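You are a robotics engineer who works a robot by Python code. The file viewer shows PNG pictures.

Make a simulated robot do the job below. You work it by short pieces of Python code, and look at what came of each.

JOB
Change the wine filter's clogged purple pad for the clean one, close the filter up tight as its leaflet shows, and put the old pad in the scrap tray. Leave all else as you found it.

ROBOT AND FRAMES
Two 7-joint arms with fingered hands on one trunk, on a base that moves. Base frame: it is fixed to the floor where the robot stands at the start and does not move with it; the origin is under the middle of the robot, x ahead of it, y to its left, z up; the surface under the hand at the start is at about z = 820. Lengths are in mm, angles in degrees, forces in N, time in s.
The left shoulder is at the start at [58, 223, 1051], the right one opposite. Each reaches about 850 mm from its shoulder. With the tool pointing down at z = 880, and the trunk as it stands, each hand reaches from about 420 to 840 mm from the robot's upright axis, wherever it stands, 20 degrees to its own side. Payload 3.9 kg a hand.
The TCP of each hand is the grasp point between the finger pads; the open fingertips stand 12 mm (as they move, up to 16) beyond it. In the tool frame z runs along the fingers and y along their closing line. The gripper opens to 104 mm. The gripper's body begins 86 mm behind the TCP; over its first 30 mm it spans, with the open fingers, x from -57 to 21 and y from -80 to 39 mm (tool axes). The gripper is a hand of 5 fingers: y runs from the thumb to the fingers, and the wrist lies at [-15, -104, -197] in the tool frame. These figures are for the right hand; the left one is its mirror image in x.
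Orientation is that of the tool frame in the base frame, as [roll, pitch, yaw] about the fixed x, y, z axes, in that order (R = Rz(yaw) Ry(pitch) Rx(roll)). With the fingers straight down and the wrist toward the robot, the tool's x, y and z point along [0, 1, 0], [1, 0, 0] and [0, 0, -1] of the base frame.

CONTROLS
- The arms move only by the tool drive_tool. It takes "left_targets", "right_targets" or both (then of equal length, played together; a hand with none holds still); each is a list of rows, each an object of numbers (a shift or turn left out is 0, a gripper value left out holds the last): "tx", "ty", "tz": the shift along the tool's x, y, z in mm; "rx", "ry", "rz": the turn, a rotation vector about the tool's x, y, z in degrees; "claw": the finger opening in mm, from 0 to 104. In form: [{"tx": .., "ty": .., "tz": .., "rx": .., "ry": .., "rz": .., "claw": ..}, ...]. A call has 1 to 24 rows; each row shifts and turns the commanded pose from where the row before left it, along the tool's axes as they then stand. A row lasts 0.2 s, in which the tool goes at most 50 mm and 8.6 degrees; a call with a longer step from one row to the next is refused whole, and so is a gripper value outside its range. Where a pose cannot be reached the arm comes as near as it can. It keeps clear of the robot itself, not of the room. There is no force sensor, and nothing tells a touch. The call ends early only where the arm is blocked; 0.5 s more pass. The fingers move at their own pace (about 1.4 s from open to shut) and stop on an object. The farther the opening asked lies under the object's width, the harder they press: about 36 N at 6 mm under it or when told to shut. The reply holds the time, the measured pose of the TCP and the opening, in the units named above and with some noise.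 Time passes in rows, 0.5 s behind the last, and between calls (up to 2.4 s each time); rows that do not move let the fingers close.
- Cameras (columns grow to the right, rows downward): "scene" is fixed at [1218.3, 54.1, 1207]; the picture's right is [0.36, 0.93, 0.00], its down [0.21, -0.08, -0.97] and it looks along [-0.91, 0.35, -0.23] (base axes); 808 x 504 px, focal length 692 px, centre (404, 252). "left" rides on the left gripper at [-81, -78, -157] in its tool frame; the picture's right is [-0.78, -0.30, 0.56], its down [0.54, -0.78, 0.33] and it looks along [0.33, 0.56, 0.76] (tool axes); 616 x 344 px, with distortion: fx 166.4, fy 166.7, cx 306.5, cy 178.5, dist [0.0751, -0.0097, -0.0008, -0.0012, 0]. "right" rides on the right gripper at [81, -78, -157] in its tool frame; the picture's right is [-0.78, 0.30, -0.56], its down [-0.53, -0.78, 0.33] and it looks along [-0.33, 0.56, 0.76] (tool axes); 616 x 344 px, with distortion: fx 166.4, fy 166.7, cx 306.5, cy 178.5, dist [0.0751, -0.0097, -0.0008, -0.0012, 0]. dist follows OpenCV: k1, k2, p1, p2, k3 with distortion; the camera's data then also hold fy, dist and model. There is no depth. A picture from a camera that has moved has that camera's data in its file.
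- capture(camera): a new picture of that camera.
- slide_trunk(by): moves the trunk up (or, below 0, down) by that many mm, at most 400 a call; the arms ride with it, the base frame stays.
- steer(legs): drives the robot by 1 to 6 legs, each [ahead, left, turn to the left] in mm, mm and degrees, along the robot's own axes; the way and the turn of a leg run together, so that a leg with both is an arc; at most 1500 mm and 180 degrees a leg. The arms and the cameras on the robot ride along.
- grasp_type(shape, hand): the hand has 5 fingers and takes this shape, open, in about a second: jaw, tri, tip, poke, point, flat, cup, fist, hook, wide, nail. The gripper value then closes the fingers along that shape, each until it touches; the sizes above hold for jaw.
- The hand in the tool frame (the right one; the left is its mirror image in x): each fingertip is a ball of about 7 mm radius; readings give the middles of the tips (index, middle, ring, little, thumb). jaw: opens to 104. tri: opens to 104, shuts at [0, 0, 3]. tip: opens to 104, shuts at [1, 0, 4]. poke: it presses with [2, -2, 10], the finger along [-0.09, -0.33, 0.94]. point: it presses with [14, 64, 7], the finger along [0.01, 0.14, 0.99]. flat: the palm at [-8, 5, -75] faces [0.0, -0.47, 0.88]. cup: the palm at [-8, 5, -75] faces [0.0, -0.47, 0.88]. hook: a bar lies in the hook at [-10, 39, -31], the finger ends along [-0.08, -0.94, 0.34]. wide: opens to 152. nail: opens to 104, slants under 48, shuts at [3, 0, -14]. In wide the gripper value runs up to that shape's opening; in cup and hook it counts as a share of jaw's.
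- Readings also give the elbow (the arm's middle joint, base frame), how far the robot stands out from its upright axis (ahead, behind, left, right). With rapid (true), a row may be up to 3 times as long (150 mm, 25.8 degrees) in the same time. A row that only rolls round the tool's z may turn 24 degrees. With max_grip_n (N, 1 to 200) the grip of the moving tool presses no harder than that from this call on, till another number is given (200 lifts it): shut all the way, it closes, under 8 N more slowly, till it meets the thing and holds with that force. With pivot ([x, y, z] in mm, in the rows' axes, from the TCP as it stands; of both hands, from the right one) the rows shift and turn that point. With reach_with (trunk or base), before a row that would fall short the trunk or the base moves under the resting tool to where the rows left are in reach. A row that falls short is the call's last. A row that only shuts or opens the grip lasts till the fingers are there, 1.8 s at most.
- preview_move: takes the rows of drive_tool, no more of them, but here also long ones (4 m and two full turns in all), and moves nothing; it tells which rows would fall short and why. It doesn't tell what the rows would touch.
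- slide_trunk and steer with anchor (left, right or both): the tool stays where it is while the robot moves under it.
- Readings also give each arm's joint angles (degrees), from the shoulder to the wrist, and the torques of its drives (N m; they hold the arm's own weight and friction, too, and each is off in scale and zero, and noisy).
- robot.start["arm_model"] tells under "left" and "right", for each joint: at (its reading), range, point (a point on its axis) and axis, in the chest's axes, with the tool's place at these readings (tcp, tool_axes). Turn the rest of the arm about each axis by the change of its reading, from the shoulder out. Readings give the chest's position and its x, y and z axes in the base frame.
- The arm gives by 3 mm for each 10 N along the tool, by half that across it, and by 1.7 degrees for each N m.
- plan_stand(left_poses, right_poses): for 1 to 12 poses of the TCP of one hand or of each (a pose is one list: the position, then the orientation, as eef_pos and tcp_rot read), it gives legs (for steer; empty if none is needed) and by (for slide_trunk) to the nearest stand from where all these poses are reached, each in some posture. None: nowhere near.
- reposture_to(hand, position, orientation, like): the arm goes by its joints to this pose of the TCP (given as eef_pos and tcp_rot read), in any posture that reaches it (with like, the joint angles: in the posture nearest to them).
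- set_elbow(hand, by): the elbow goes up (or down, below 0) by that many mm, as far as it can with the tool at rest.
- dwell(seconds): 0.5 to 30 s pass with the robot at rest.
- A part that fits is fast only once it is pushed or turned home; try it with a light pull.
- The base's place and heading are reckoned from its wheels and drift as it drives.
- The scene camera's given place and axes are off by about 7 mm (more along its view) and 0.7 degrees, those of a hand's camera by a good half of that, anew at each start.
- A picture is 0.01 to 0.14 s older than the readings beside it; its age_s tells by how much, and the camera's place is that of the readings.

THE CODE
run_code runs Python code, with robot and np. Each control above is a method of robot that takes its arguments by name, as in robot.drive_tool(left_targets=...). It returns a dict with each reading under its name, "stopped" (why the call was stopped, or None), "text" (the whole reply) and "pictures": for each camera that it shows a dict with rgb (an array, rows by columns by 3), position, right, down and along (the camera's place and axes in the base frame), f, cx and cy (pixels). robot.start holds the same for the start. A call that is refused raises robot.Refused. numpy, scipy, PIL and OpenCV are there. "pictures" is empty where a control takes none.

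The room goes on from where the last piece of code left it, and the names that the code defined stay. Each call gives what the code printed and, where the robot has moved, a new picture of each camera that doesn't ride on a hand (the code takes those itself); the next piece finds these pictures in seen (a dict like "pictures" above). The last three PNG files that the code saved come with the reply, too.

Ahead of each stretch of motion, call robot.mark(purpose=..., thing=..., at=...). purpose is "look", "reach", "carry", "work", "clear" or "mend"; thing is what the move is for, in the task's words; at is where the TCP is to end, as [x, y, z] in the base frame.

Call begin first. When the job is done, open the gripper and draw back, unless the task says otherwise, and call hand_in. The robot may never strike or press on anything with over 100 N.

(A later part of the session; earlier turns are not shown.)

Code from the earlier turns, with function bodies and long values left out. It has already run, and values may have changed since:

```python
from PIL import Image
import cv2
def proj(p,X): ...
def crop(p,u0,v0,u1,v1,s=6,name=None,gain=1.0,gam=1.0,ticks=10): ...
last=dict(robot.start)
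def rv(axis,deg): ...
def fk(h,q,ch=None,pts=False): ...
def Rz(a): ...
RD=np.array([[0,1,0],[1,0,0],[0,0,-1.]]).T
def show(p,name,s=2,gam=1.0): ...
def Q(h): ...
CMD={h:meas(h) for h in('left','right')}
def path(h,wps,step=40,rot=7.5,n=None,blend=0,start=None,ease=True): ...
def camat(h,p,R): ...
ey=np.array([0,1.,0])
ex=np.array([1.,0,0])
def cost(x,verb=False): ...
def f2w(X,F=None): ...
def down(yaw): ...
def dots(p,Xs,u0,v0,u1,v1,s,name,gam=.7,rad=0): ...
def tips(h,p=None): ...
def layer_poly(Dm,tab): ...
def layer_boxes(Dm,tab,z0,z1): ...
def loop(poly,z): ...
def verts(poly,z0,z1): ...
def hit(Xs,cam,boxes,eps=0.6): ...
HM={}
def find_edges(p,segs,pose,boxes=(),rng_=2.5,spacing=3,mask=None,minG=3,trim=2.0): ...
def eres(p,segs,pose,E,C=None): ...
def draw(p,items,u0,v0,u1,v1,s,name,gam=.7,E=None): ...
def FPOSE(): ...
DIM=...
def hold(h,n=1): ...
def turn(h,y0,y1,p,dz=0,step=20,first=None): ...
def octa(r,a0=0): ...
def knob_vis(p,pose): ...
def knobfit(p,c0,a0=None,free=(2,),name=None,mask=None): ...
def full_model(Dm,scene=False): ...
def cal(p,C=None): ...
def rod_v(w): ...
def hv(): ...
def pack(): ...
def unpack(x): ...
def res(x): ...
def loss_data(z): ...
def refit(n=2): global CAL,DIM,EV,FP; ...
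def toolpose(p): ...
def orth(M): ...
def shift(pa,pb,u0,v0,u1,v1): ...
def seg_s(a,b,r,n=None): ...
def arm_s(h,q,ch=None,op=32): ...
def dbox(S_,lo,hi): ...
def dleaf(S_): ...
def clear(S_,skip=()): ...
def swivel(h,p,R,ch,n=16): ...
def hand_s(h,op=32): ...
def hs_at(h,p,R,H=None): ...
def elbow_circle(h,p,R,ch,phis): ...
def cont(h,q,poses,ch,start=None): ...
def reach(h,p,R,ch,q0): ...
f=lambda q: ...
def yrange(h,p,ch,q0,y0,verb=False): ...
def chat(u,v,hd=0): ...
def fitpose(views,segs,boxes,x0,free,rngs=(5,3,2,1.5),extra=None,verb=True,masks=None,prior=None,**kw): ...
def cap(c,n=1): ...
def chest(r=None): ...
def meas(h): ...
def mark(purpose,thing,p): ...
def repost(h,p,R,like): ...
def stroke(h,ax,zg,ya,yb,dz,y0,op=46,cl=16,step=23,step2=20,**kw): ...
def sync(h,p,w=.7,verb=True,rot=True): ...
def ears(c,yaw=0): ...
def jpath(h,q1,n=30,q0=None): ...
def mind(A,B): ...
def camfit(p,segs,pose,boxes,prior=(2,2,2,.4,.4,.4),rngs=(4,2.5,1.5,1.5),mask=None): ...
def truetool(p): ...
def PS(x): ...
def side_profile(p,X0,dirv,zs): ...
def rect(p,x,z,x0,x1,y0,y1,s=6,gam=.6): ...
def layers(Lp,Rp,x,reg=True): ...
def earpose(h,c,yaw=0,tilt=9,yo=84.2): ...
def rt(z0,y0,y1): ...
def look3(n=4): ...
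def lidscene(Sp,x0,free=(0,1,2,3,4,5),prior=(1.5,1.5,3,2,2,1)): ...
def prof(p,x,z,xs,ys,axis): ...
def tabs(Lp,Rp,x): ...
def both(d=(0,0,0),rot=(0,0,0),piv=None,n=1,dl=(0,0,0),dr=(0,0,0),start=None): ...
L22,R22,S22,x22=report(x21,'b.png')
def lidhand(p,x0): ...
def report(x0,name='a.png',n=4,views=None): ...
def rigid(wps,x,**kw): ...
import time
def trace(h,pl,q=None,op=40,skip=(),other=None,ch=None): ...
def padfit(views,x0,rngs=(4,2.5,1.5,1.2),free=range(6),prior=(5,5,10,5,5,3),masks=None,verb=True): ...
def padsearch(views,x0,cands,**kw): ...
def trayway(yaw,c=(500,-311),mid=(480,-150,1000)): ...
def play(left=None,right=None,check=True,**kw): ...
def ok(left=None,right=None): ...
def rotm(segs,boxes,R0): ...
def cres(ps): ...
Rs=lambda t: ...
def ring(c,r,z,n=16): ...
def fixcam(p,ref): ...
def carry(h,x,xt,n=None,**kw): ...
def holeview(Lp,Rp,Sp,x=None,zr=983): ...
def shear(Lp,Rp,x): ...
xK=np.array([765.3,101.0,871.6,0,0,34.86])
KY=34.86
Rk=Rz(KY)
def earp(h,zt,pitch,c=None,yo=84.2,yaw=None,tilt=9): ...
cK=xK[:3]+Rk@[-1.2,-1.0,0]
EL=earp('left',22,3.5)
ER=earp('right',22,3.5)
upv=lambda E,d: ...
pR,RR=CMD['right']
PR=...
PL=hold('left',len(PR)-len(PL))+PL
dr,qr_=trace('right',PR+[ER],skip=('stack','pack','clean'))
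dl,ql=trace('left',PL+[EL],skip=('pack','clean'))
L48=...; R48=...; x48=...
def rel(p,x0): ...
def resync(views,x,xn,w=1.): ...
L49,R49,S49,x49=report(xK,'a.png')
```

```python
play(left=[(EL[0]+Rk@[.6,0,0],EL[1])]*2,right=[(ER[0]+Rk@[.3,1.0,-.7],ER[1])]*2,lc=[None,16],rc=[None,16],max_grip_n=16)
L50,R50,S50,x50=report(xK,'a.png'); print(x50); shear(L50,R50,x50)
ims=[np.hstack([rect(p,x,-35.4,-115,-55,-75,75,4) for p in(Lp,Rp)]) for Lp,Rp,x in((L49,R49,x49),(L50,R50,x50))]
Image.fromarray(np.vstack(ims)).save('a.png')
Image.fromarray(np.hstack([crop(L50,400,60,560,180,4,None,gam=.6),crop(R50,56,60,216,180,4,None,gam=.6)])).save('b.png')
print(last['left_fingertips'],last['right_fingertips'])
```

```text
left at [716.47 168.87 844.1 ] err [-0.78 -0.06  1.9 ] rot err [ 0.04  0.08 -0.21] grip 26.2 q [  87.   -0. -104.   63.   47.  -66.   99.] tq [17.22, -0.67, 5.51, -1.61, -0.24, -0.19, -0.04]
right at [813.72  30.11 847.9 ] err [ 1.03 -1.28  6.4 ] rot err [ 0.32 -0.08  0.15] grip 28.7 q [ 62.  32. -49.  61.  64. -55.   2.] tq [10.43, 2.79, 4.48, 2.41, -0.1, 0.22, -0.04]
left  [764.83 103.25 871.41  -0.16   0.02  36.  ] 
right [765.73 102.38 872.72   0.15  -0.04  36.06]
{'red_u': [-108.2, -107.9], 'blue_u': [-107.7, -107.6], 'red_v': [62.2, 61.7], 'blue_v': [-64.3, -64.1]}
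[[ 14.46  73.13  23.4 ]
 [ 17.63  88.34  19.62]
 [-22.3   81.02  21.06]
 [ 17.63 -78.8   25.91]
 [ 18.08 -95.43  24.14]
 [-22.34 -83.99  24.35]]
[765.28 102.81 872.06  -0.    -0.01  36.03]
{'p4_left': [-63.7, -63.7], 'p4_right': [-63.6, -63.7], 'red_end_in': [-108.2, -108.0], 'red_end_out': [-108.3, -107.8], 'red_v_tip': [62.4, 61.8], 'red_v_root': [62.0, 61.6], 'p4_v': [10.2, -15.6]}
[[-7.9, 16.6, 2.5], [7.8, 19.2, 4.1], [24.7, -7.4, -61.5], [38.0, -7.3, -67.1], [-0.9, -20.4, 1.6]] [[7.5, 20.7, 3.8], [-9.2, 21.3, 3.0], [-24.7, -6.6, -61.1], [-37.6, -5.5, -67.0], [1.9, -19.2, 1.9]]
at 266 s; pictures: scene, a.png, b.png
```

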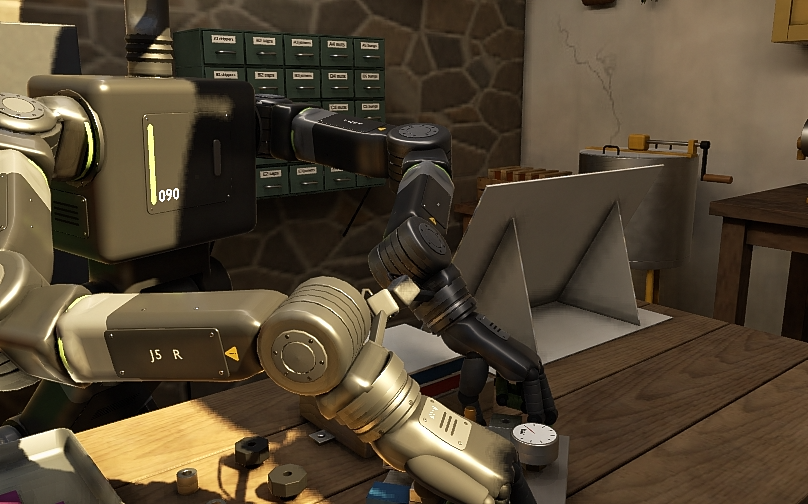

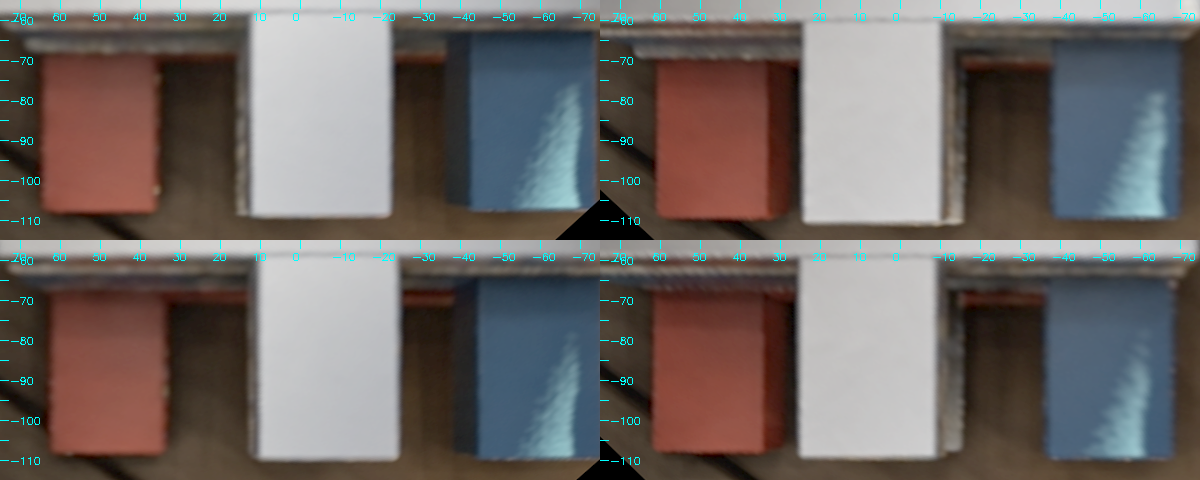

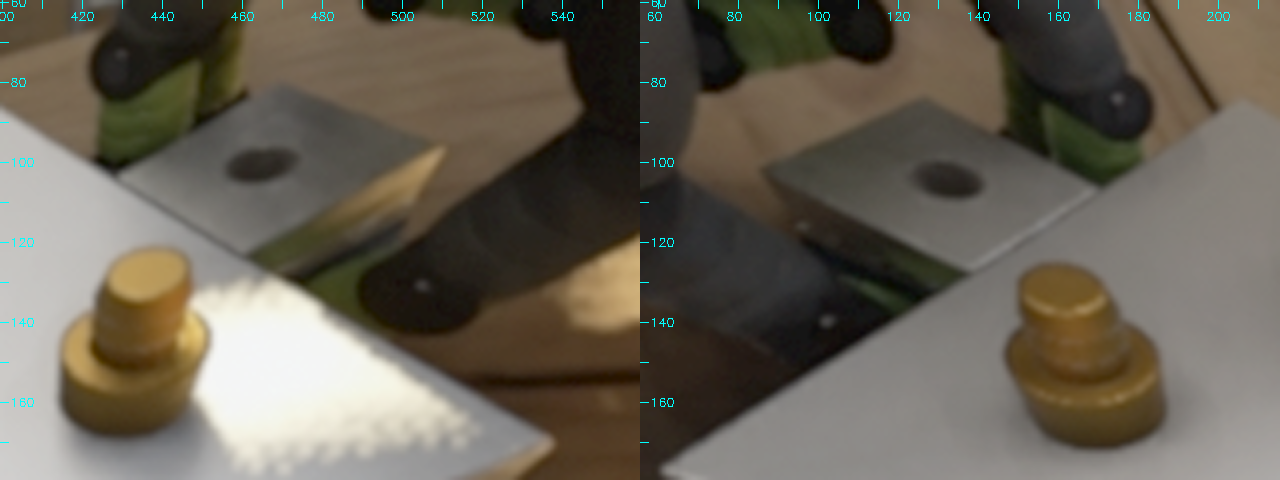

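```python
import scipy.sparse as sp
from scipy.sparse.linalg import spsolve
from scipy.ndimage import gaussian_filter
LAY=[('red2','l',-51.3,-35.3),('pad4','c',-35.3,-31.3),('blue2','r',-31.3,-15.3),('pad5','c',-15.3,-11.3),('lid','c',-11.3,0)]
DM2=dict(DIM); DM2.update(a=66.,t=106.,tw=14.,w=16.,e=98.)
def lpoly(tab,D_=None):
    D_=D_ or DM2; a,w,e,t,tw=[D_[k] for k in('a','w','e','t','tw')]; y0,y1={'c':(-tw,tw),'r':(-64.1,-36.1),'l':(36.1,64.1)}[tab]
    return np.array([(a,-a),(a,a),(w,a),(w,e),(-w,e),(-w,a),(-a,a),(-a,y1),(-t,y1),(-t,y0),(-a,y0),(-a,-a),(-w,-a),(-w,-e),(w,-e),(w,-a)])
SS=5
def dens(Pts,k=6): 
    Pts=np.array(Pts); return np.concatenate([np.linspace(a,b,k,endpoint=False) for a,b in zip(Pts,np.roll(Pts,-1,0))])
def render(pc,x,dl,roi):
    u0,v0,u1,v1=roi; im=np.zeros(((v1-v0)*SS,(u1-u0)*SS),np.uint8); o,R=PS(x); cam=R.T@(pc['position']-o)
    def fill(X,c):
        uv=proj(pc,dens(X)@R.T+o)
        uv=uv[~np.isnan(uv).any(1)]
        if len(uv)>2: cv2.fillPoly(im,[np.round(((uv-[u0,v0]+.5)*SS-.5)*16).astype(np.int32)],int(c),shift=4)
    for i,(nm,tab,z0,z1) in enumerate(LAY):
        d=dl[i]; Pq=lpoly(tab)@Rz(d[2]+1e-9)[:2,:2].T+d[:2]; fs=[]
        for j,(a,b) in enumerate(zip(Pq,np.roll(Pq,-1,0))):
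            n=np.array([b[1]-a[1],a[0]-b[0]])
            if n@(cam[:2]-a)>0: fs.append((-np.linalg.norm((a+b)/2-cam[:2]),j,a,b))
        for _,j,a,b in sorted(fs,key=lambda t:t[0]): fill([(*a,z0),(*b,z0),(*b,z1),(*a,z1)],1+i*17+1+j)
        fill([(*q,z1) for q in Pq],1+i*17)
    return im
def cover(im,ids,sig):
    H,W=im.shape[0]//SS,im.shape[1]//SS; lut=np.zeros(256,int); lut[ids]=np.arange(len(ids)); k=lut[im]
    pix=(np.arange(im.shape[0])[:,None]//SS)*W+np.arange(im.shape[1])[None]//SS
    C=np.bincount((pix*len(ids)+k).ravel(),minlength=H*W*len(ids)).reshape(H,W,len(ids)).astype(np.float32)/SS**2
    return cv2.GaussianBlur(C,(0,0),sig)
def handmask(p,TT,grow=2):
    m=np.zeros(p['rgb'].shape[:2],np.uint8); pc=cal(p)
    for h in TT:
        if h==p['cam']: continue
        for s_ in hs_at(h,*TT[h],hand_s(h,last[h+'_grip_width'])):
            for d in np.r_[np.eye(3),-np.eye(3),np.zeros((1,3))]*s_[3]*.6:
                X=s_[:3]+d
                if X[1]*0==0:
                    uv=proj(pc,X); uv2=proj(pc,X+pc['down']*(s_[3]*.55+grow))
                    if not(np.isnan(uv).any() or np.isnan(uv2).any()): cv2.circle(m,(int(uv[0]),int(uv[1])),int(min(60,np.linalg.norm(uv2-uv))),1,-1)
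    return m
def layfit(views,x,d0=None,rois=None,masks=None,it=5,sig=1.0,cell=22,name=None,pri=(3,3,1.5)):
    dl=np.zeros((5,3)) if d0 is None else np.array(d0,float); V=[]; dx=np.zeros((len(views),2))
    for vi,p in enumerate(views):
        pc=cal(p); o,R=PS(x); uv=proj(pc,np.array([(*q,z) for t in 'lrc' for q in lpoly(t) for z in(0,-51)])@R.T+o); H,W=p['rgb'].shape[:2]
        roi=(max(0,int(np.nanmin(uv[:,0]))-5),max(0,int(np.nanmin(uv[:,1]))-5),min(W,int(np.nanmax(uv[:,0]))+6),min(H,int(np.nanmax(uv[:,1]))+6))
        m=np.zeros((H,W),bool)
        if p['cam'] in HM: m|=HM[p['cam']]>0
        if masks is not None and masks[vi] is not None: m|=masks[vi]>0
        V.append((p,pc,roi,m[roi[1]:roi[3],roi[0]:roi[2]],p['rgb'][roi[1]:roi[3],roi[0]:roi[2]].astype(float)))
    for k in range(it):
        JJ=np.zeros((15,15)); Jr=np.zeros(15); outs=[]
        for p,pc,roi,m,I in V:
            im=render(pc,x,dl,roi); ids=np.unique(im); sg=sig if p['cam']!='scene' else .55; C=cover(im,ids,sg); H,W=C.shape[:2]
            use=(cv2.erode((C.max(2)>.98).astype(np.uint8),np.ones((5,5),np.uint8))==0)&~m; yy,xx=np.nonzero(use); Cu=C[yy,xx]
            nx=W//cell+2; fx,fy=xx/cell,yy/cell; ix,iy=fx.astype(int),fy.astype(int); B=[(iy*nx+ix,(1-fx+ix)*(1-fy+iy)),(iy*nx+ix+1,(fx-ix)*(1-fy+iy)),((iy+1)*nx+ix,(1-fx+ix)*(fy-iy)),((iy+1)*nx+ix+1,(fx-ix)*(fy-iy))]; NC=nx*(H//cell+2)
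            def design(Cx):
                r_,c_=np.nonzero(np.abs(Cx)>1e-3); return sp.csr_matrix((np.concatenate([Cx[r_,c_]*w[r_] for b,w in B]+[Cx[r_,c_]]),(np.tile(r_,5),np.concatenate([c_*(NC+1)+b[r_] for b,w in B]+[c_*(NC+1)+NC]))),shape=(len(Cx),len(ids)*(NC+1)))
            A=design(Cu); y=(I[yy,xx]/255)**1.3*255; w=np.ones(len(y)); lam=np.tile(np.r_[np.full(NC,.15),1e-3],len(ids))
            for _ in range(2):
                N=(A.T@sp.diags(w)@A+sp.diags(lam)).tocsc(); lu=sp.linalg.splu(N); col=lu.solve(A.T@(w[:,None]*y)); r=y-A@col; w=1/(1+(r**2).mean(1)/25)
            J=[]
            for i in range(5):
                for j,st in enumerate((.4,.4,.3)):
                    dd=[]
                    for s_ in(1,-1):
                        d2=dl.copy(); d2[i,j]+=s_*st; dd.append(cover(render(pc,x,d2,roi),ids,sg)[yy,xx])
                    g_=design((dd[0]-dd[1])/(2*st))@col; g_=g_-A@lu.solve(A.T@(w[:,None]*g_)); J.append(g_)
            J=np.array(J); JJ+=np.einsum('anc,n,bnc->ab',J,w,J)/400; Jr+=np.einsum('anc,n,nc->a',J,w,r)/400
            S_=I.copy(); S_[yy,xx]=255*(np.clip(A@col,0,255)/255)**(1/1.3); outs.append(np.vstack([I,S_]))
        Pm=np.diag(np.tile(1/np.array(pri)**2,5)); st=np.linalg.solve(JJ+Pm,Jr-Pm@dl.ravel()); dl+=np.clip(st.reshape(5,3),-1,1)
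        if np.abs(st).max()<.05: break
    sd=np.sqrt(np.diag(np.linalg.inv(JJ+Pm))).reshape(5,3)
    for i in range(5):
        d=dl[i]-dl[4]; print(LAY[i][0],dl[i].round(2),'sd',sd[i].round(2),' holes vs lid: L',np.round([d[0]-82.2*np.radians(d[2]),d[1]],1),'R',np.round([d[0]+82.2*np.radians(d[2]),d[1]],1))
    if name:
        Hh=max(o.shape[0] for o in outs); im=np.hstack([np.pad(o,((0,Hh-o.shape[0]),(0,0),(0,0))) for o in outs]); Image.fromarray(cv2.resize((255*(im/255)**.7).astype(np.uint8),None,fx=2,fy=2,interpolation=cv2.INTER_CUBIC)).save(name)
    return dl
def hmasks(Lp,Rp):
    TT={p['cam']:truetool(p) for p in(Lp,Rp)}; return [handmask(p,TT) for p in(Lp,Rp)]
t_=time.time()
d50=layfit((L50,R50),x50,d0=[[-1.7,-2,0],[-1.5,-1,0],[-1,0,0],[0,0,0],[0,0,0]],masks=hmasks(L50,R50),it=4,name='a.png'); print(time.time()-t_)
```

```text
red2 [-2.36 -2.92 -0.55] sd [0.16 0.26 0.16]  holes vs lid: L [-1.5 -3. ] R [-3.2 -3. ]
pad4 [-1.05 -0.85  0.03] sd [0.13 0.24 0.13]  holes vs lid: L [-1.  -0.9] R [-1.1 -0.9]
blue2 [-1.21 -0.56 -0.34] sd [0.1  0.17 0.1 ]  holes vs lid: L [-0.7 -0.6] R [-1.8 -0.6]
pad5 [-0.28 -0.42 -0.34] sd [0.09 0.12 0.07]  holes vs lid: L [ 0.3 -0.5] R [-0.9 -0.5]
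lid [0.02 0.07 0.05] sd [0.01 0.03 0.02]  holes vs lid: L [0. 0.] R [0. 0.]
21.512989044189453
at 266 s; pictures: a.png
```

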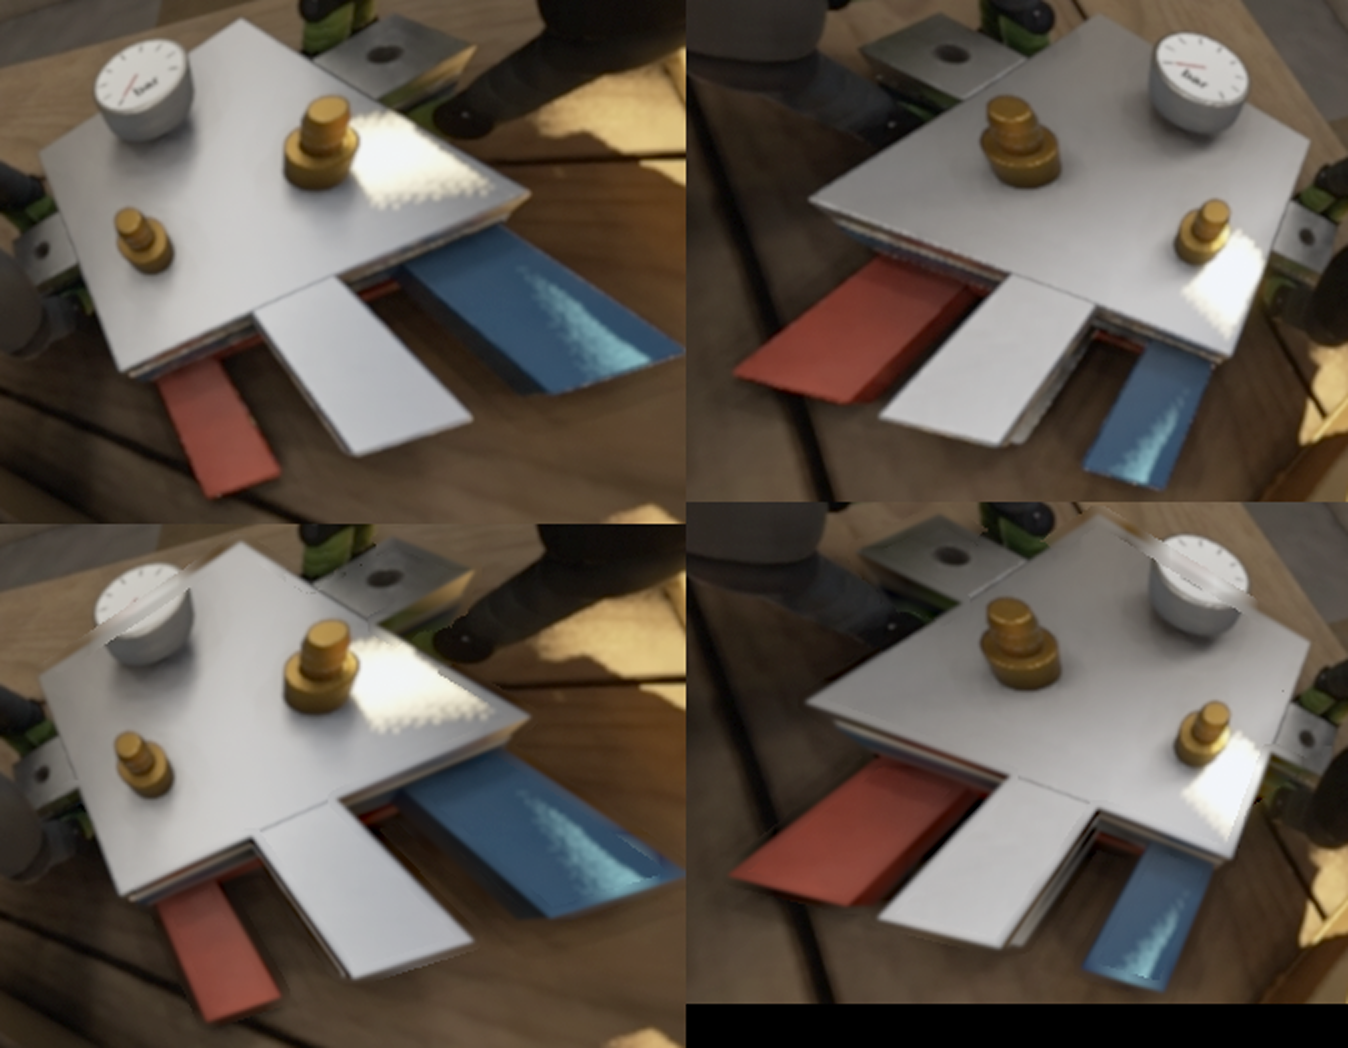

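```python
print('22'); d22=layfit((L22,R22),x22,masks=hmasks(L22,R22),it=4)
print('49'); d49=layfit((L49,R49),x49,d0=[[-2,-2,0],[-2.5,0,0],[0,0,0],[0,0,0],[0,0,0]],masks=hmasks(L49,R49),it=4)
print('48'); d48=layfit((L48,R48),x48,d0=[[-2,-2,0],[-2.5,0,0],[0,0,0],[0,0,0],[0,0,0]],masks=hmasks(L48,R48),it=4)
print('50'); d50=layfit((L50,R50),x50,d0=d50,masks=hmasks(L50,R50),it=4)
```

```text
22
red2 [-0.1   0.54  0.44] sd [0.16 0.25 0.16]  holes vs lid: L [-1.   0.4] R [0.1 0.4]
pad4 [0.   0.76 0.1 ] sd [0.12 0.25 0.14]  holes vs lid: L [-0.4  0.6] R [-0.3  0.6]
blue2 [-0.09 -0.18  0.  ] sd [0.07 0.09 0.06]  holes vs lid: L [-0.3 -0.4] R [-0.5 -0.4]
pad5 [ 0.29 -0.19  0.06] sd [0.05 0.05 0.03]  holes vs lid: L [-0.  -0.4] R [-0.1 -0.4]
lid [0.34 0.18 0.08] sd [0.01 0.02 0.01]  holes vs lid: L [0. 0.] R [0. 0.]
49
red2 [-2.2  -3.32 -0.4 ] sd [0.2  0.32 0.2 ]  holes vs lid: L [-1.9 -3.2] R [-3.2 -3.2]
pad4 [-2.24  1.48  0.35] sd [0.09 0.21 0.12]  holes vs lid: L [-3.   1.6] R [-2.2  1.6]
blue2 [0.28 0.59 0.37] sd [0.06 0.11 0.06]  holes vs lid: L [-0.6  0.7] R [0.3 0.7]
pad5 [0.86 0.43 0.09] sd [0.04 0.05 0.04]  holes vs lid: L [0.4 0.5] R [0.5 0.5]
lid [ 0.38 -0.08  0.06] sd [0.02 0.04 0.02]  holes vs lid: L [0. 0.] R [0. 0.]
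48
red2 [-2.58 -1.62 -0.1 ] sd [0.18 0.31 0.2 ]  holes vs lid: L [-2.8 -1.6] R [-2.8 -1.6]
pad4 [-3.13 -0.36 -0.18] sd [0.09 0.26 0.14]  holes vs lid: L [-3.2 -0.3] R [-3.5 -0.3]
blue2 [-0.47 -0.03  0.18] sd [0.11 0.18 0.11]  holes vs lid: L [-1.  0.] R [-0.3  0. ]
pad5 [ 0.15 -0.06 -0.14] sd [0.11 0.15 0.08]  holes vs lid: L [ 0. -0.] R [-0.1 -0. ]
lid [ 0.19 -0.05 -0.09] sd [0.02 0.03 0.02]  holes vs lid: L [0. 0.] R [0. 0.]
50
red2 [-2.35 -2.94 -0.54] sd [0.15 0.25 0.16]  holes vs lid: L [-1.5 -3. ] R [-3.2 -3. ]
pad4 [-1.04 -0.95 -0.04] sd [0.14 0.38 0.24]  holes vs lid: L [-0.9 -1. ] R [-1.2 -1. ]
blue2 [-1.26 -0.54 -0.34] sd [0.12 0.2  0.12]  holes vs lid: L [-0.7 -0.6] R [-1.8 -0.6]
pad5 [-0.29 -0.49 -0.39] sd [0.09 0.12 0.08]  holes vs lid: L [ 0.3 -0.6] R [-0.9 -0.6]
lid [0.02 0.07 0.04] sd [0.01 0.03 0.02]  holes vs lid: L [0. 0.] R [0. 0.]
at 266 s; pictures: none, as the robot has not moved
```

```python
mark('work','upper plates, pads and lid (square the layers)',CMD['right'][0])
Rk2=Rz(36)
a=both(dl=[0,0,3.5],dr=[0,0,6.5],n=2); st={h:a[h][-1] for h in a}
b=both(dl=Rk2@[-1.1,-2.2,0],dr=Rk2@[-2.0,-2.2,0],n=2,start=st)
play(left=a['left']+b['left'],right=a['right']+b['right'])
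L51,R51,S51,x51=report(x50,'a.png'); print(x51)
d51=layfit((L51,R51),x51,d0=d50*.5,masks=hmasks(L51,R51),it=5)
ims=[np.hstack([rect(p,x,-35.4,-115,-55,-75,75,4) for p in(Lp,Rp)]) for Lp,Rp,x in((L22,R22,x22),(L50,R50,x50),(L51,R51,x51))]
Image.fromarray(np.vstack(ims)).save('a.png')
```

```text
left at [717.14 165.17 844.4 ] err [-0.51 -1.33 -1.3 ] rot err [ 0.26  0.47 -0.14] grip 25.2 q [  87.   -1. -103.   63.   47.  -66.   99.] tq [19.14, -1.63, 7.15, -1.08, -0.75, 0.13, 0.19]
right at [813.26  25.84 847.  ] err [ 0.89 -2.6  -1.  ] rot err [0.01 0.18 0.31] grip 27.6 q [ 62.  33. -49.  62.  64. -55.   2.] tq [14.9, 4.59, 8.75, 4.89, 0.17, 0.86, 0.04]
left  [764.29 101.79 871.13  -0.13  -0.12  35.45] 
right [766.56 100.18 873.17   0.27  -0.03  35.36]
{'red_u': [-107.5, -107.1], 'blue_u': [-107.5, -107.4], 'red_v': [63.0, 62.3], 'blue_v': [-64.3, -64.1]}
[[ 14.47  72.6   24.43]
 [ 17.27  89.39  20.74]
 [-20.5   80.19  22.53]
 [ 17.73 -78.67  26.39]
 [ 18.36 -95.3   24.64]
 [-22.19 -84.33  25.05]]
[765.43 100.98 872.15   0.07  -0.07  35.41]
red2 [-1.15 -1.35 -0.03] sd [0.17 0.31 0.19]  holes vs lid: L [-1.  -1.5] R [-1.3 -1.5]
pad4 [-1.16 -0.57  0.03] sd [0.13 0.23 0.15]  holes vs lid: L [-1.1 -0.7] R [-1.2 -0.7]
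blue2 [-1.18 -0.39 -0.19] sd [0.09 0.15 0.1 ]  holes vs lid: L [-0.8 -0.5] R [-1.6 -0.5]
pad5 [-0.3  -0.35 -0.3 ] sd [0.09 0.13 0.07]  holes vs lid: L [ 0.2 -0.5] R [-0.8 -0.5]
lid [0.02 0.15 0.06] sd [0.01 0.02 0.02]  holes vs lid: L [0. 0.] R [0. 0.]
at 267 s; pictures: scene, a.png
```

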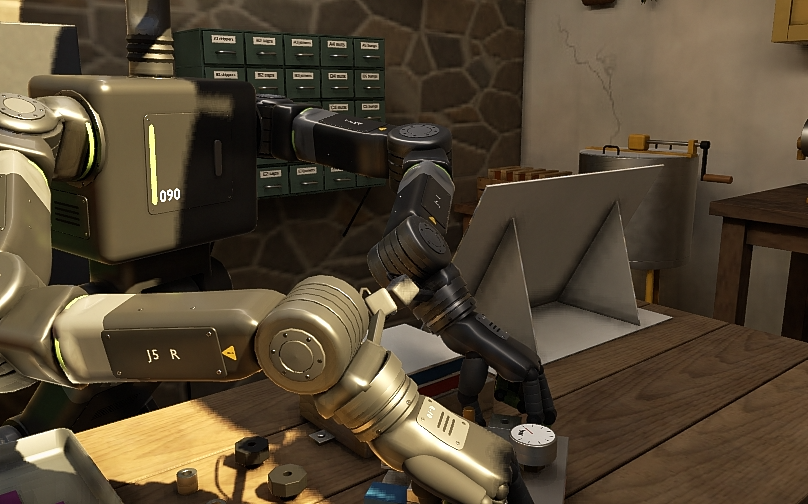

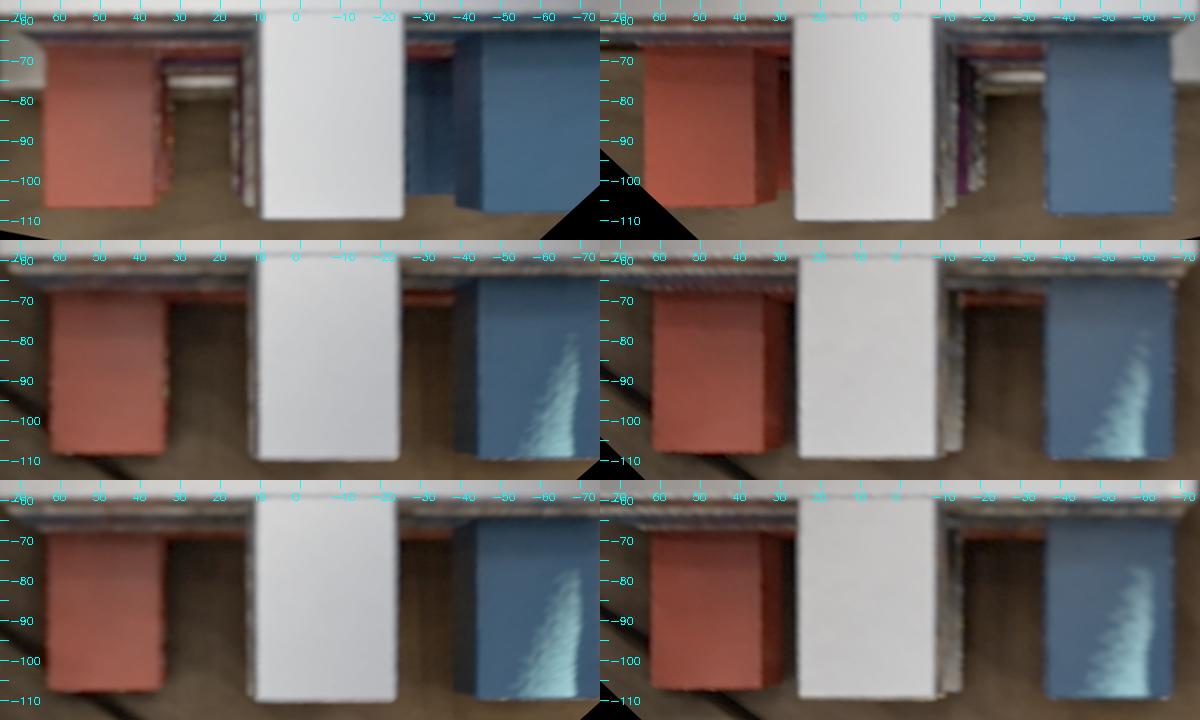

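```python
b=both(d=Rk2@[0,-1.0,0],n=1)
play(left=b['left']*3,right=b['right']*3,lc=[None,None,39],rc=[None,None,39],quiet=True)
L52,R52,S52,x52=report(x51,'a.png'); print(x52)
d52=layfit((L52,R52),x52,d0=d51,masks=hmasks(L52,R52),it=3)
xK=np.r_[x52[:2],871.6,0,0,x52[5]]; KY=xK[5]; Rk=Rz(KY); resync((L52,R52),x52,xK)
cK=xK[:3]+Rk@[-1.1,-0.5,0]
EL=earp('left',14,6,yo=83.6); ER=earp('right',14,6,yo=83.6)
mark('reach','upper plates, pads and lid',ER[0])
play(left=path('left',[EL],n=3),right=path('right',[ER],n=3))
L53,R53,S53,x53=report(x52,'a.png'); print(x53); resync((L53,R53),x53,xK,0)
```

```text
left  [765.63 100.04 872.29  -0.18  -0.03  35.26] 
right [766.43  99.13 871.88   0.29   0.02  35.19]
{'red_u': [-107.2, -106.8], 'blue_u': [-107.6, -107.5], 'red_v': [63.8, 63.2], 'blue_v': [-64.3, -64.0]}
[[ 23.24  71.33  25.03]
 [ 24.3   88.59  22.87]
 [-29.56  81.88  21.43]
 [ 23.17 -77.79  28.33]
 [ 24.32 -95.07  25.68]
 [-29.67 -85.77  24.  ]]
[766.03  99.58 872.08   0.05  -0.    35.23]
red2 [-0.79 -0.4   0.09] sd [0.15 0.26 0.16]  holes vs lid: L [-0.9 -0.5] R [-0.7 -0.5]
pad4 [-0.99 -0.34 -0.09] sd [0.13 0.23 0.14]  holes vs lid: L [-0.8 -0.4] R [-1.2 -0.4]
blue2 [-1.28 -0.16 -0.12] sd [0.11 0.18 0.11]  holes vs lid: L [-1.1 -0.3] R [-1.5 -0.3]
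pad5 [-0.35 -0.34 -0.4 ] sd [0.09 0.14 0.08]  holes vs lid: L [ 0.3 -0.4] R [-1.  -0.4]
lid [0.01 0.1  0.04] sd [0.01 0.02 0.02]  holes vs lid: L [0. 0.] R [0. 0.]
left true-cmd (pack axes) [-1.55 -0.73  0.21] meas-cmd [-0.95 -0.97  0.4 ] rel [-2.46 80.84 25.61]
right true-cmd (pack axes) [ 0.22 -0.85  1.81] meas-cmd [-1.32 -1.41  2.3 ] rel [ -2.95 -86.69  29.51]
left at [717.9  166.82 834.5 ] err [ 0.7  -0.02  0.3 ] rot err [-0.3   0.    0.19] grip 38.3 q [  86.   -1. -106.   64.   44.  -66.  103.] tq [17.18, -0.96, 5.26, -1.42, -0.28, -0.04, -0.1]
right at [813.66  28.03 834.7 ] err [ 0.02 -2.22  0.5 ] rot err [-0.08  0.03  0.14] grip 39.5 q [ 60.  33. -49.  63.  64. -51.   1.] tq [12.9, 2.82, 6.58, 3.65, 0.17, 0.46, 0.04]
left  [765.4  101.46 871.88  -0.1   -0.22  35.28] 
right [765.37  98.71 871.04   0.28  -0.03  35.22]
{'red_u': [-107.2, -106.7], 'blue_u': [-108.0, -107.4], 'red_v': [63.7, 63.3], 'blue_v': [-60.7, -60.7]}
[[ 24.04  73.69  15.47]
 [ 25.05  90.95  13.25]
 [-27.85  82.64   9.68]
 [ 24.49 -75.42  14.47]
 [ 25.74 -92.72  11.92]
 [-28.12 -83.4    7.89]]
[765.38 100.08 871.46   0.09  -0.12  35.25]
left true-cmd (pack axes) [-0.62 -0.13  1.03] meas-cmd [ 0.56 -0.42  0.3 ] rel [-1.72 82.97 14.93]
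right true-cmd (pack axes) [-0.56 -0.2   0.65] meas-cmd [-1.26 -1.83  0.5 ] rel [ -1.66 -84.3   14.55]
at 270 s; pictures: scene, a.png
```

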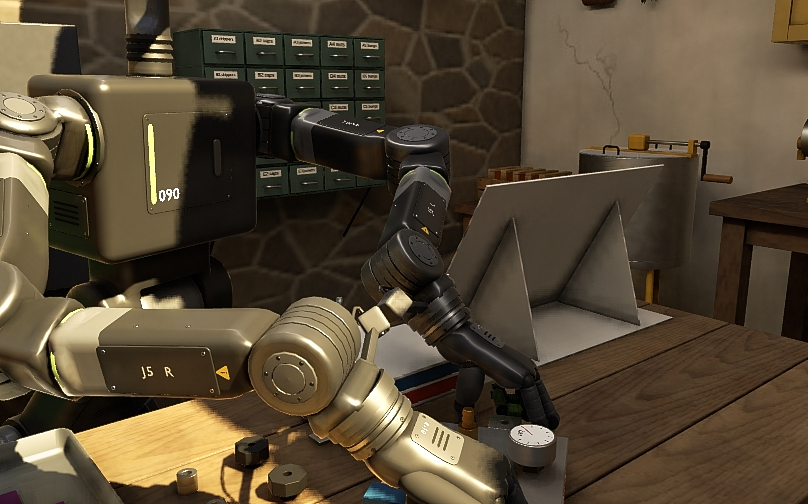

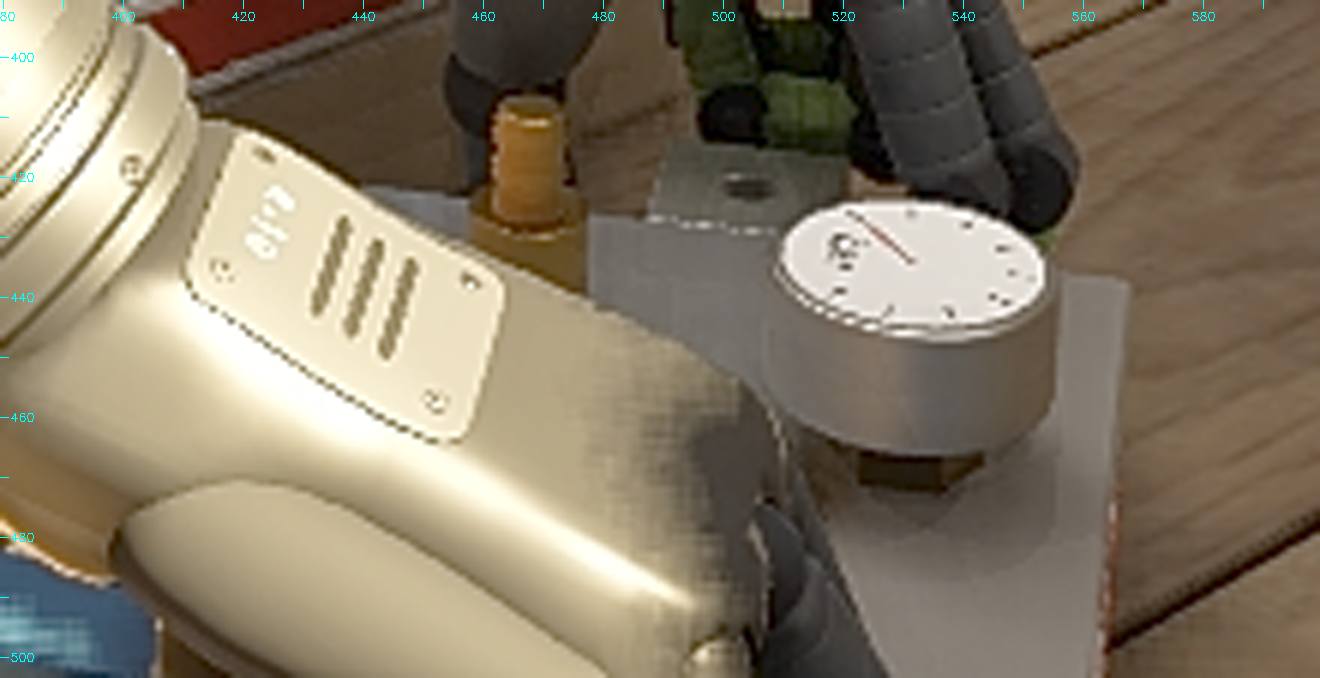

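```python
a=both(dl=Rk@[.6,0,-3.9],dr=Rk@[.5,.2,-3.5],n=1)
play(left=a['left']*2,right=a['right']*2,lc=[None,14],rc=[None,14],max_grip_n=19)
L54,R54,S54,x54=report(x53,'a.png'); print(x54); resync((L54,R54),x54,xK,0)
d54=layfit((L54,R54),x54,d0=d52,masks=hmasks(L54,R54),it=3)
print(last['left_fingertips'],last['right_fingertips'])
Image.fromarray(np.hstack([crop(L54,400,60,560,180,4,None,gam=.6),crop(R54,56,60,216,180,4,None,gam=.6)])).save('a.png')
```

```text
left at [716.07 165.74 832.7 ] err [-1.62 -1.44  2.4 ] rot err [-0.36  0.44 -0.07] grip 28.9 q [  86.   -1. -106.   63.   44.  -65.  103.] tq [15.91, 1.98, 3.55, -2.19, -0.54, -0.3, -0.07]
right at [813.06  28.75 833.5 ] err [-0.87 -1.95  2.8 ] rot err [-0.2   0.19 -0.13] grip 27.3 q [ 60.  32. -49.  62.  64. -51.   1.] tq [11.2, 3.22, 5.25, 2.45, -0.24, 0.6, 0.01]
left  [765.05  99.87 871.04  -0.08  -0.52  35.03] 
right [765.97  97.38 872.52   0.14  -0.02  35.  ]
{'red_u': [-107.8, -107.0], 'blue_u': [-108.3, -107.4], 'red_v': [64.5, 63.6], 'blue_v': [-60.9, -60.9]}
[[ 18.43  73.22  14.55]
 [ 18.31  92.12  10.5 ]
 [-24.29  82.7   10.27]
 [ 18.74 -73.82  13.16]
 [ 20.51 -93.11  11.14]
 [-20.68 -83.58   8.66]]
[765.51  98.63 871.78   0.03  -0.27  35.02]
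left true-cmd (pack axes) [-1.71 -0.1   3.7 ] meas-cmd [-2.16 -0.24  2.4 ] rel [-2.21 83.   13.7 ]
right true-cmd (pack axes) [ 0.03 -0.07  3.33] meas-cmd [-1.84 -1.09  2.8 ] rel [ -0.57 -83.97  13.73]
red2 [-1.04 -0.71  0.01] sd [0.15 0.25 0.16]  holes vs lid: L [-1.  -0.5] R [-1.1 -0.5]
pad4 [-1.54 -0.37 -0.29] sd [0.13 0.19 0.12]  holes vs lid: L [-1.1 -0.2] R [-2.  -0.2]
blue2 [-1.26 -0.13 -0.42] sd [0.11 0.17 0.1 ]  holes vs lid: L [-0.6  0.1] R [-2.   0.1]
pad5 [-0.42 -0.4  -0.09] sd [0.08 0.2  0.08]  holes vs lid: L [-0.3 -0.2] R [-0.6 -0.2]
lid [ 0.03 -0.21  0.04] sd [0.01 0.03 0.02]  holes vs lid: L [0. 0.] R [0. 0.]
[[-9.6, 20.6, 2.4], [9.7, 20.2, 3.4], [23.8, -7.0, -59.7], [37.1, -7.1, -67.4], [0.0, -22.3, 1.4]] [[9.6, 19.2, 3.9], [-9.8, 20.7, 3.1], [-24.5, -5.9, -60.0], [-36.7, -7.1, -65.7], [0.0, -20.5, 3.0]]
at 271 s; pictures: scene, a.png
```

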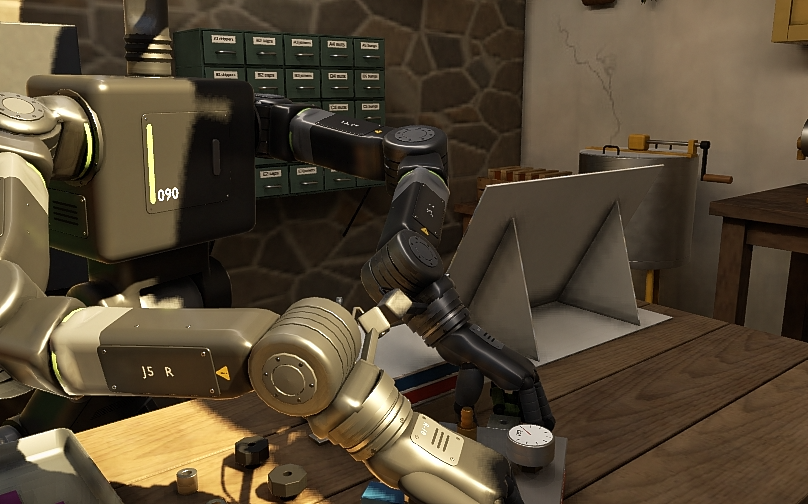

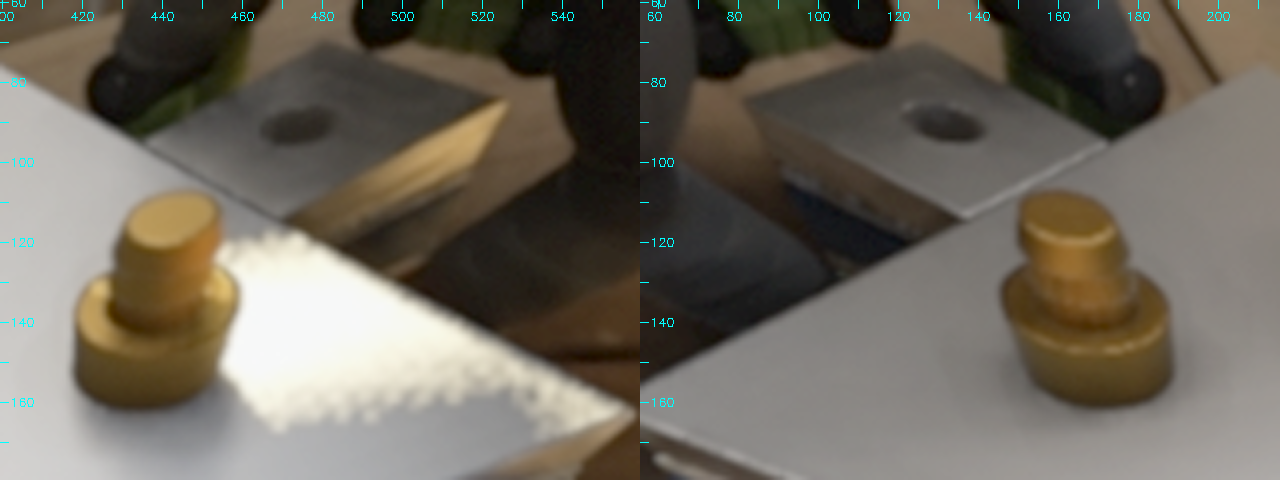

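```python
mark('carry','upper plates, pads and lid',(546,78,918))
a=both(d=[0,0,26],n=5)
play(**a)
L55,R55,S55,x55=report(x54+[0,0,20,0,0,0],'a.png'); print(x55)
for p in(L55,R55): t,Rr,y=rel(p,x55); print(p['cam'],t+[0,0,51.3],Rr[:,2])
d55=layfit((L55,R55),x55,d0=d54,masks=hmasks(L55,R55),it=3)
```

```text
left at [719.29 167.83 855.3 ] err [ 1.6   0.65 -1.  ] rot err [-0.08  0.03  0.11] grip 27.5 q [  88.   -0. -104.   66.   45.  -68.  102.] tq [22.24, 0.44, 7.91, -1.9, -1.26, -0.18, 0.07]
right at [813.22  27.65 853.6 ] err [-0.71 -3.05 -3.1 ] rot err [ 0.08  0.15 -0.16] grip 26.1 q [ 62.  34. -50.  65.  64. -53.   4.] tq [16.67, 4.89, 10.35, 4.77, 0.06, 1.06, 0.03]
left  [765.44 101.09 893.54   0.41  -1.54  34.27] 
right [765.39  99.53 893.88   0.54  -1.39  34.25]
{'red_u': [-107.4, -106.9], 'blue_u': [-107.6, -107.4], 'red_v': [64.1, 63.6], 'blue_v': [-61.1, -61.3]}
[[ 19.12  73.19  14.89]
 [ 18.67  92.06  10.73]
 [-23.79  82.01  11.18]
 [ 18.73 -73.81  13.41]
 [ 20.71 -93.09  11.48]
 [-20.64 -84.09   9.8 ]]
[765.42 100.31 893.71   0.47  -1.47  34.26]
left [-1.66 82.66 14.28] [ 0.08 -0.16 -0.98]
right [ -0.43 -84.2   14.46] [ 0.07  0.15 -0.99]
red2 [-0.97 -0.56  0.02] sd [0.16 0.25 0.15]  holes vs lid: L [-0.7 -0.5] R [-1.1 -0.5]
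pad4 [-1.69 -0.52 -0.23] sd [0.11 0.22 0.14]  holes vs lid: L [-1.1 -0.5] R [-2.2 -0.5]
blue2 [-1.3   0.1  -0.48] sd [0.07 0.09 0.06]  holes vs lid: L [-0.3  0.1] R [-2.2  0.1]
pad5 [-0.5  -0.43  0.  ] sd [0.08 0.11 0.06]  holes vs lid: L [-0.2 -0.4] R [-0.7 -0.4]
lid [-0.04 -0.04  0.16] sd [0.01 0.03 0.02]  holes vs lid: L [0. 0.] R [0. 0.]
at 273 s; pictures: scene, a.png
```

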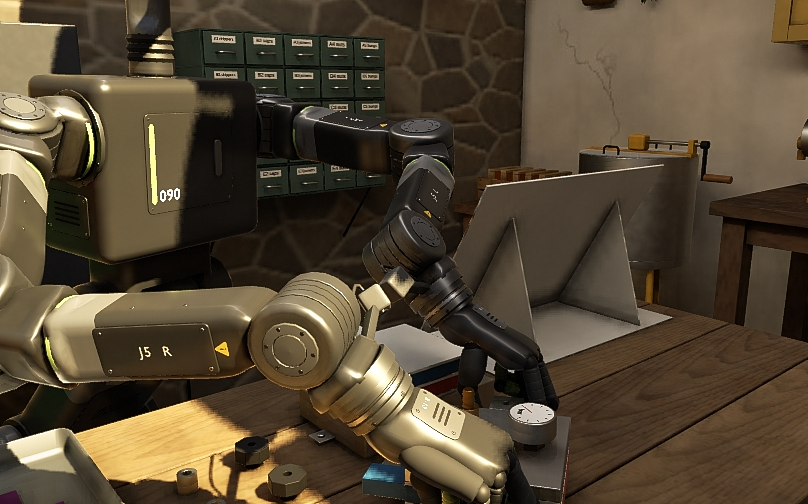

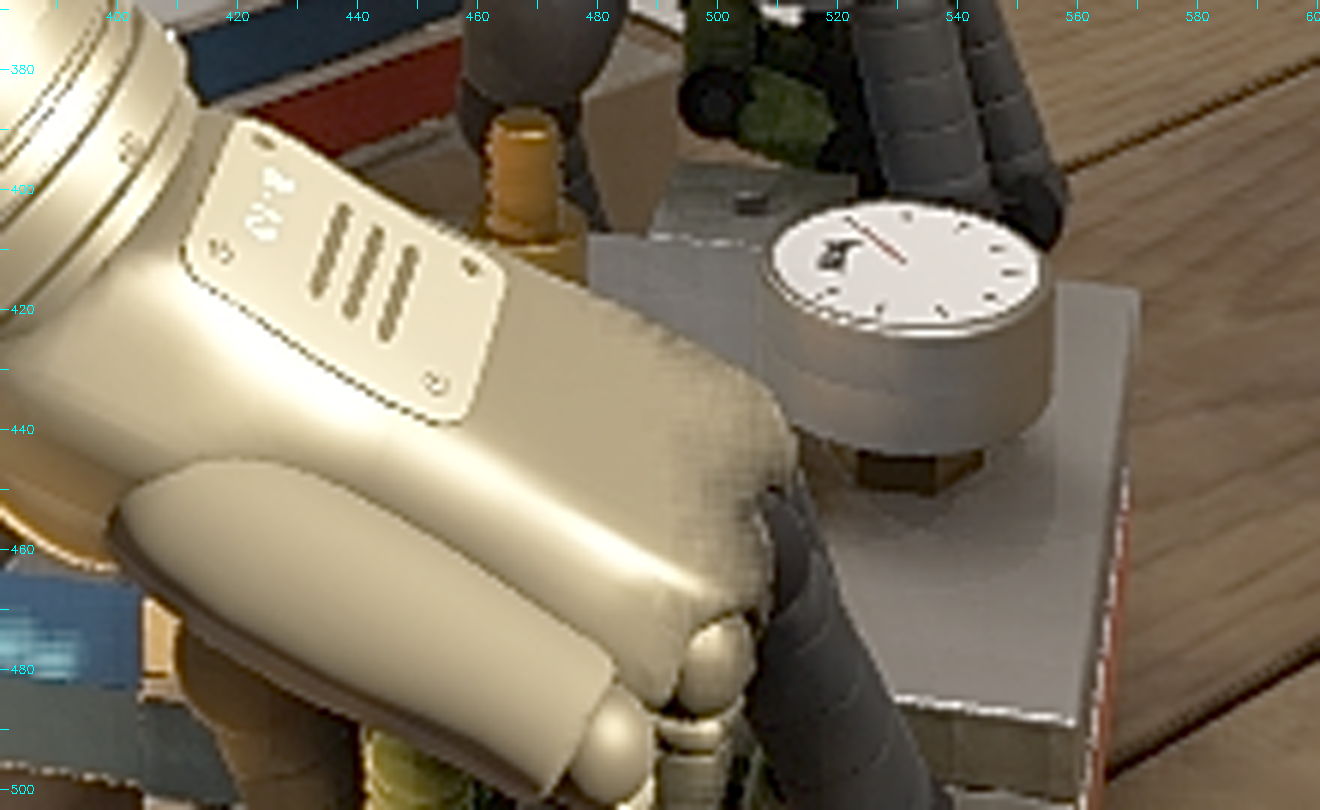

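```python
mv,pl=rigid([((755,103,985),Rz(33)),((690,122,1058),Rz(22)),((552,161,1060),Rz(0.5)),((546.5,161.9,1047),Rz(-.08))],x55,step=24,rot=4,blend=35)
dr,qr_=trace('right',mv['right'],skip=('pack','clean'),op=27); dl,ql=trace('left',mv['left'],skip=('pack','clean'),op=27); print(len(pl),dr,f(qr_[-1]),'\n',dl,f(ql[-1]))
PK=np.array([(*q,-51.3) for t in 'lrc' for q in dens(lpoly(t),4)])
print([round(min(v for k,v in clear(np.c_[PK@R.T+p,np.zeros(len(PK))],('pack','clean','rack')).items())) for p,R in pl])
dn={h:[(mv[h][-1][0]-[0,0,z],mv[h][-1][1]) for z in(20,45,70,92)] for h in mv}
print(trace('left',dn['left'],q=ql[-1],skip=('pack','clean','stack','rodL'),op=27)[0],trace('right',dn['right'],q=qr_[-1],skip=('pack','clean','stack','rodR'),op=27)[0])
good=dr['ikerr']==0 and dl['ikerr']==0 and dl['leaf']>8 and ok(**mv); print(good)
if good:
    play(**mv)
    L56,R56,S56,x56=report(np.array([546.5,161.9,1047,0,0,0]),'a.png'); print(x56)
    for p in(L56,R56): t,Rr,y=rel(p,x56); print(p['cam'],t+[0,0,51.3],Rr[:,2])
    d56=layfit((L56,R56),x56,d0=d55,masks=hmasks(L56,R56),it=3)
```

```text
16 {'rodR': 19, 'rodL': 149, 'stack': 93, 'rack': 51, 'tray': 112, 'parts': 142, 'leaf': 215, 'ikerr': 0} [78, 33, -64, 130, 45, -114, 96] 
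 {'rodR': 46, 'rodL': 19, 'stack': 46, 'rack': 196, 'tray': 285, 'parts': 162, 'leaf': 21, 'ikerr': 0} [103, 43, -94, 118, 64, -62, 70]
[25, 22, 20, 21, 37, 54, 56, 46, 36, 26, 23, 25, 24, 23, 21, 16]
{'rodR': 143, 'rack': 329, 'tray': 413, 'parts': 252, 'leaf': 16, 'ikerr': 0} {'rodL': 146, 'rack': 203, 'tray': 129, 'parts': 101, 'leaf': 192, 'ikerr': 0}
True
left at [ 544.58  243.72 1008.8 ] err [ 0.73  0.   -0.17] rot err [-0.08 -0.01 -0.27] grip 27.4 q [103.  42. -94. 117.  64. -61.  69.] tq [17.59, 2.84, 11.09, -2.64, -1.25, 0.1, 0.05]
right at [ 546.34   75.78 1009.3 ] err [-0.01 -0.97 -1.38] rot err [-0.12 -0.12  0.18] grip 25.7 q [  79.   34.  -66.  131.   46. -112.   97.] tq [12.05, 1.79, 9.96, 0.33, -1.33, -0.55, -0.08]
left  [ 545.5   160.85 1045.9    -0.39   -0.83    0.19] 
right [ 544.69  160.05 1046.11    0.03   -0.6     0.22]
{'red_u': [-106.8, -106.7], 'blue_u': [-107.5, -107.3], 'red_v': [64.0, 66.2], 'blue_v': [-63.8, -63.7]}
[[ 18.25  73.67  13.75]
 [ 18.82  92.51  10.65]
 [-23.75  82.96  11.48]
 [ 18.81 -74.22  13.69]
 [ 20.74 -93.51  11.79]
 [-20.61 -84.46  10.44]]
[ 545.09  160.45 1046.     -0.18   -0.72    0.21]
left [-1.59 83.33 14.37] [ 0.06 -0.16 -0.99]
right [ -0.36 -84.58  14.92] [ 0.07  0.15 -0.99]
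red2 [-0.69 -0.    0.31] sd [0.1  0.17 0.1 ]  holes vs lid: L [-0.9 -0. ] R [-0.4 -0. ]
pad4 [-1.83 -0.72 -0.26] sd [0.08 0.16 0.1 ]  holes vs lid: L [-1.3 -0.7] R [-2.4 -0.7]
blue2 [-1.4   0.33 -0.35] sd [0.05 0.05 0.04]  holes vs lid: L [-0.7  0.3] R [-2.1  0.3]
pad5 [-0.53 -0.06 -0.15] sd [0.06 0.06 0.05]  holes vs lid: L [-0.1 -0.1] R [-0.9 -0.1]
lid [0.   0.02 0.13] sd [0.01 0.02 0.02]  holes vs lid: L [0. 0.] R [0. 0.]
at 276 s; pictures: scene, a.png
```

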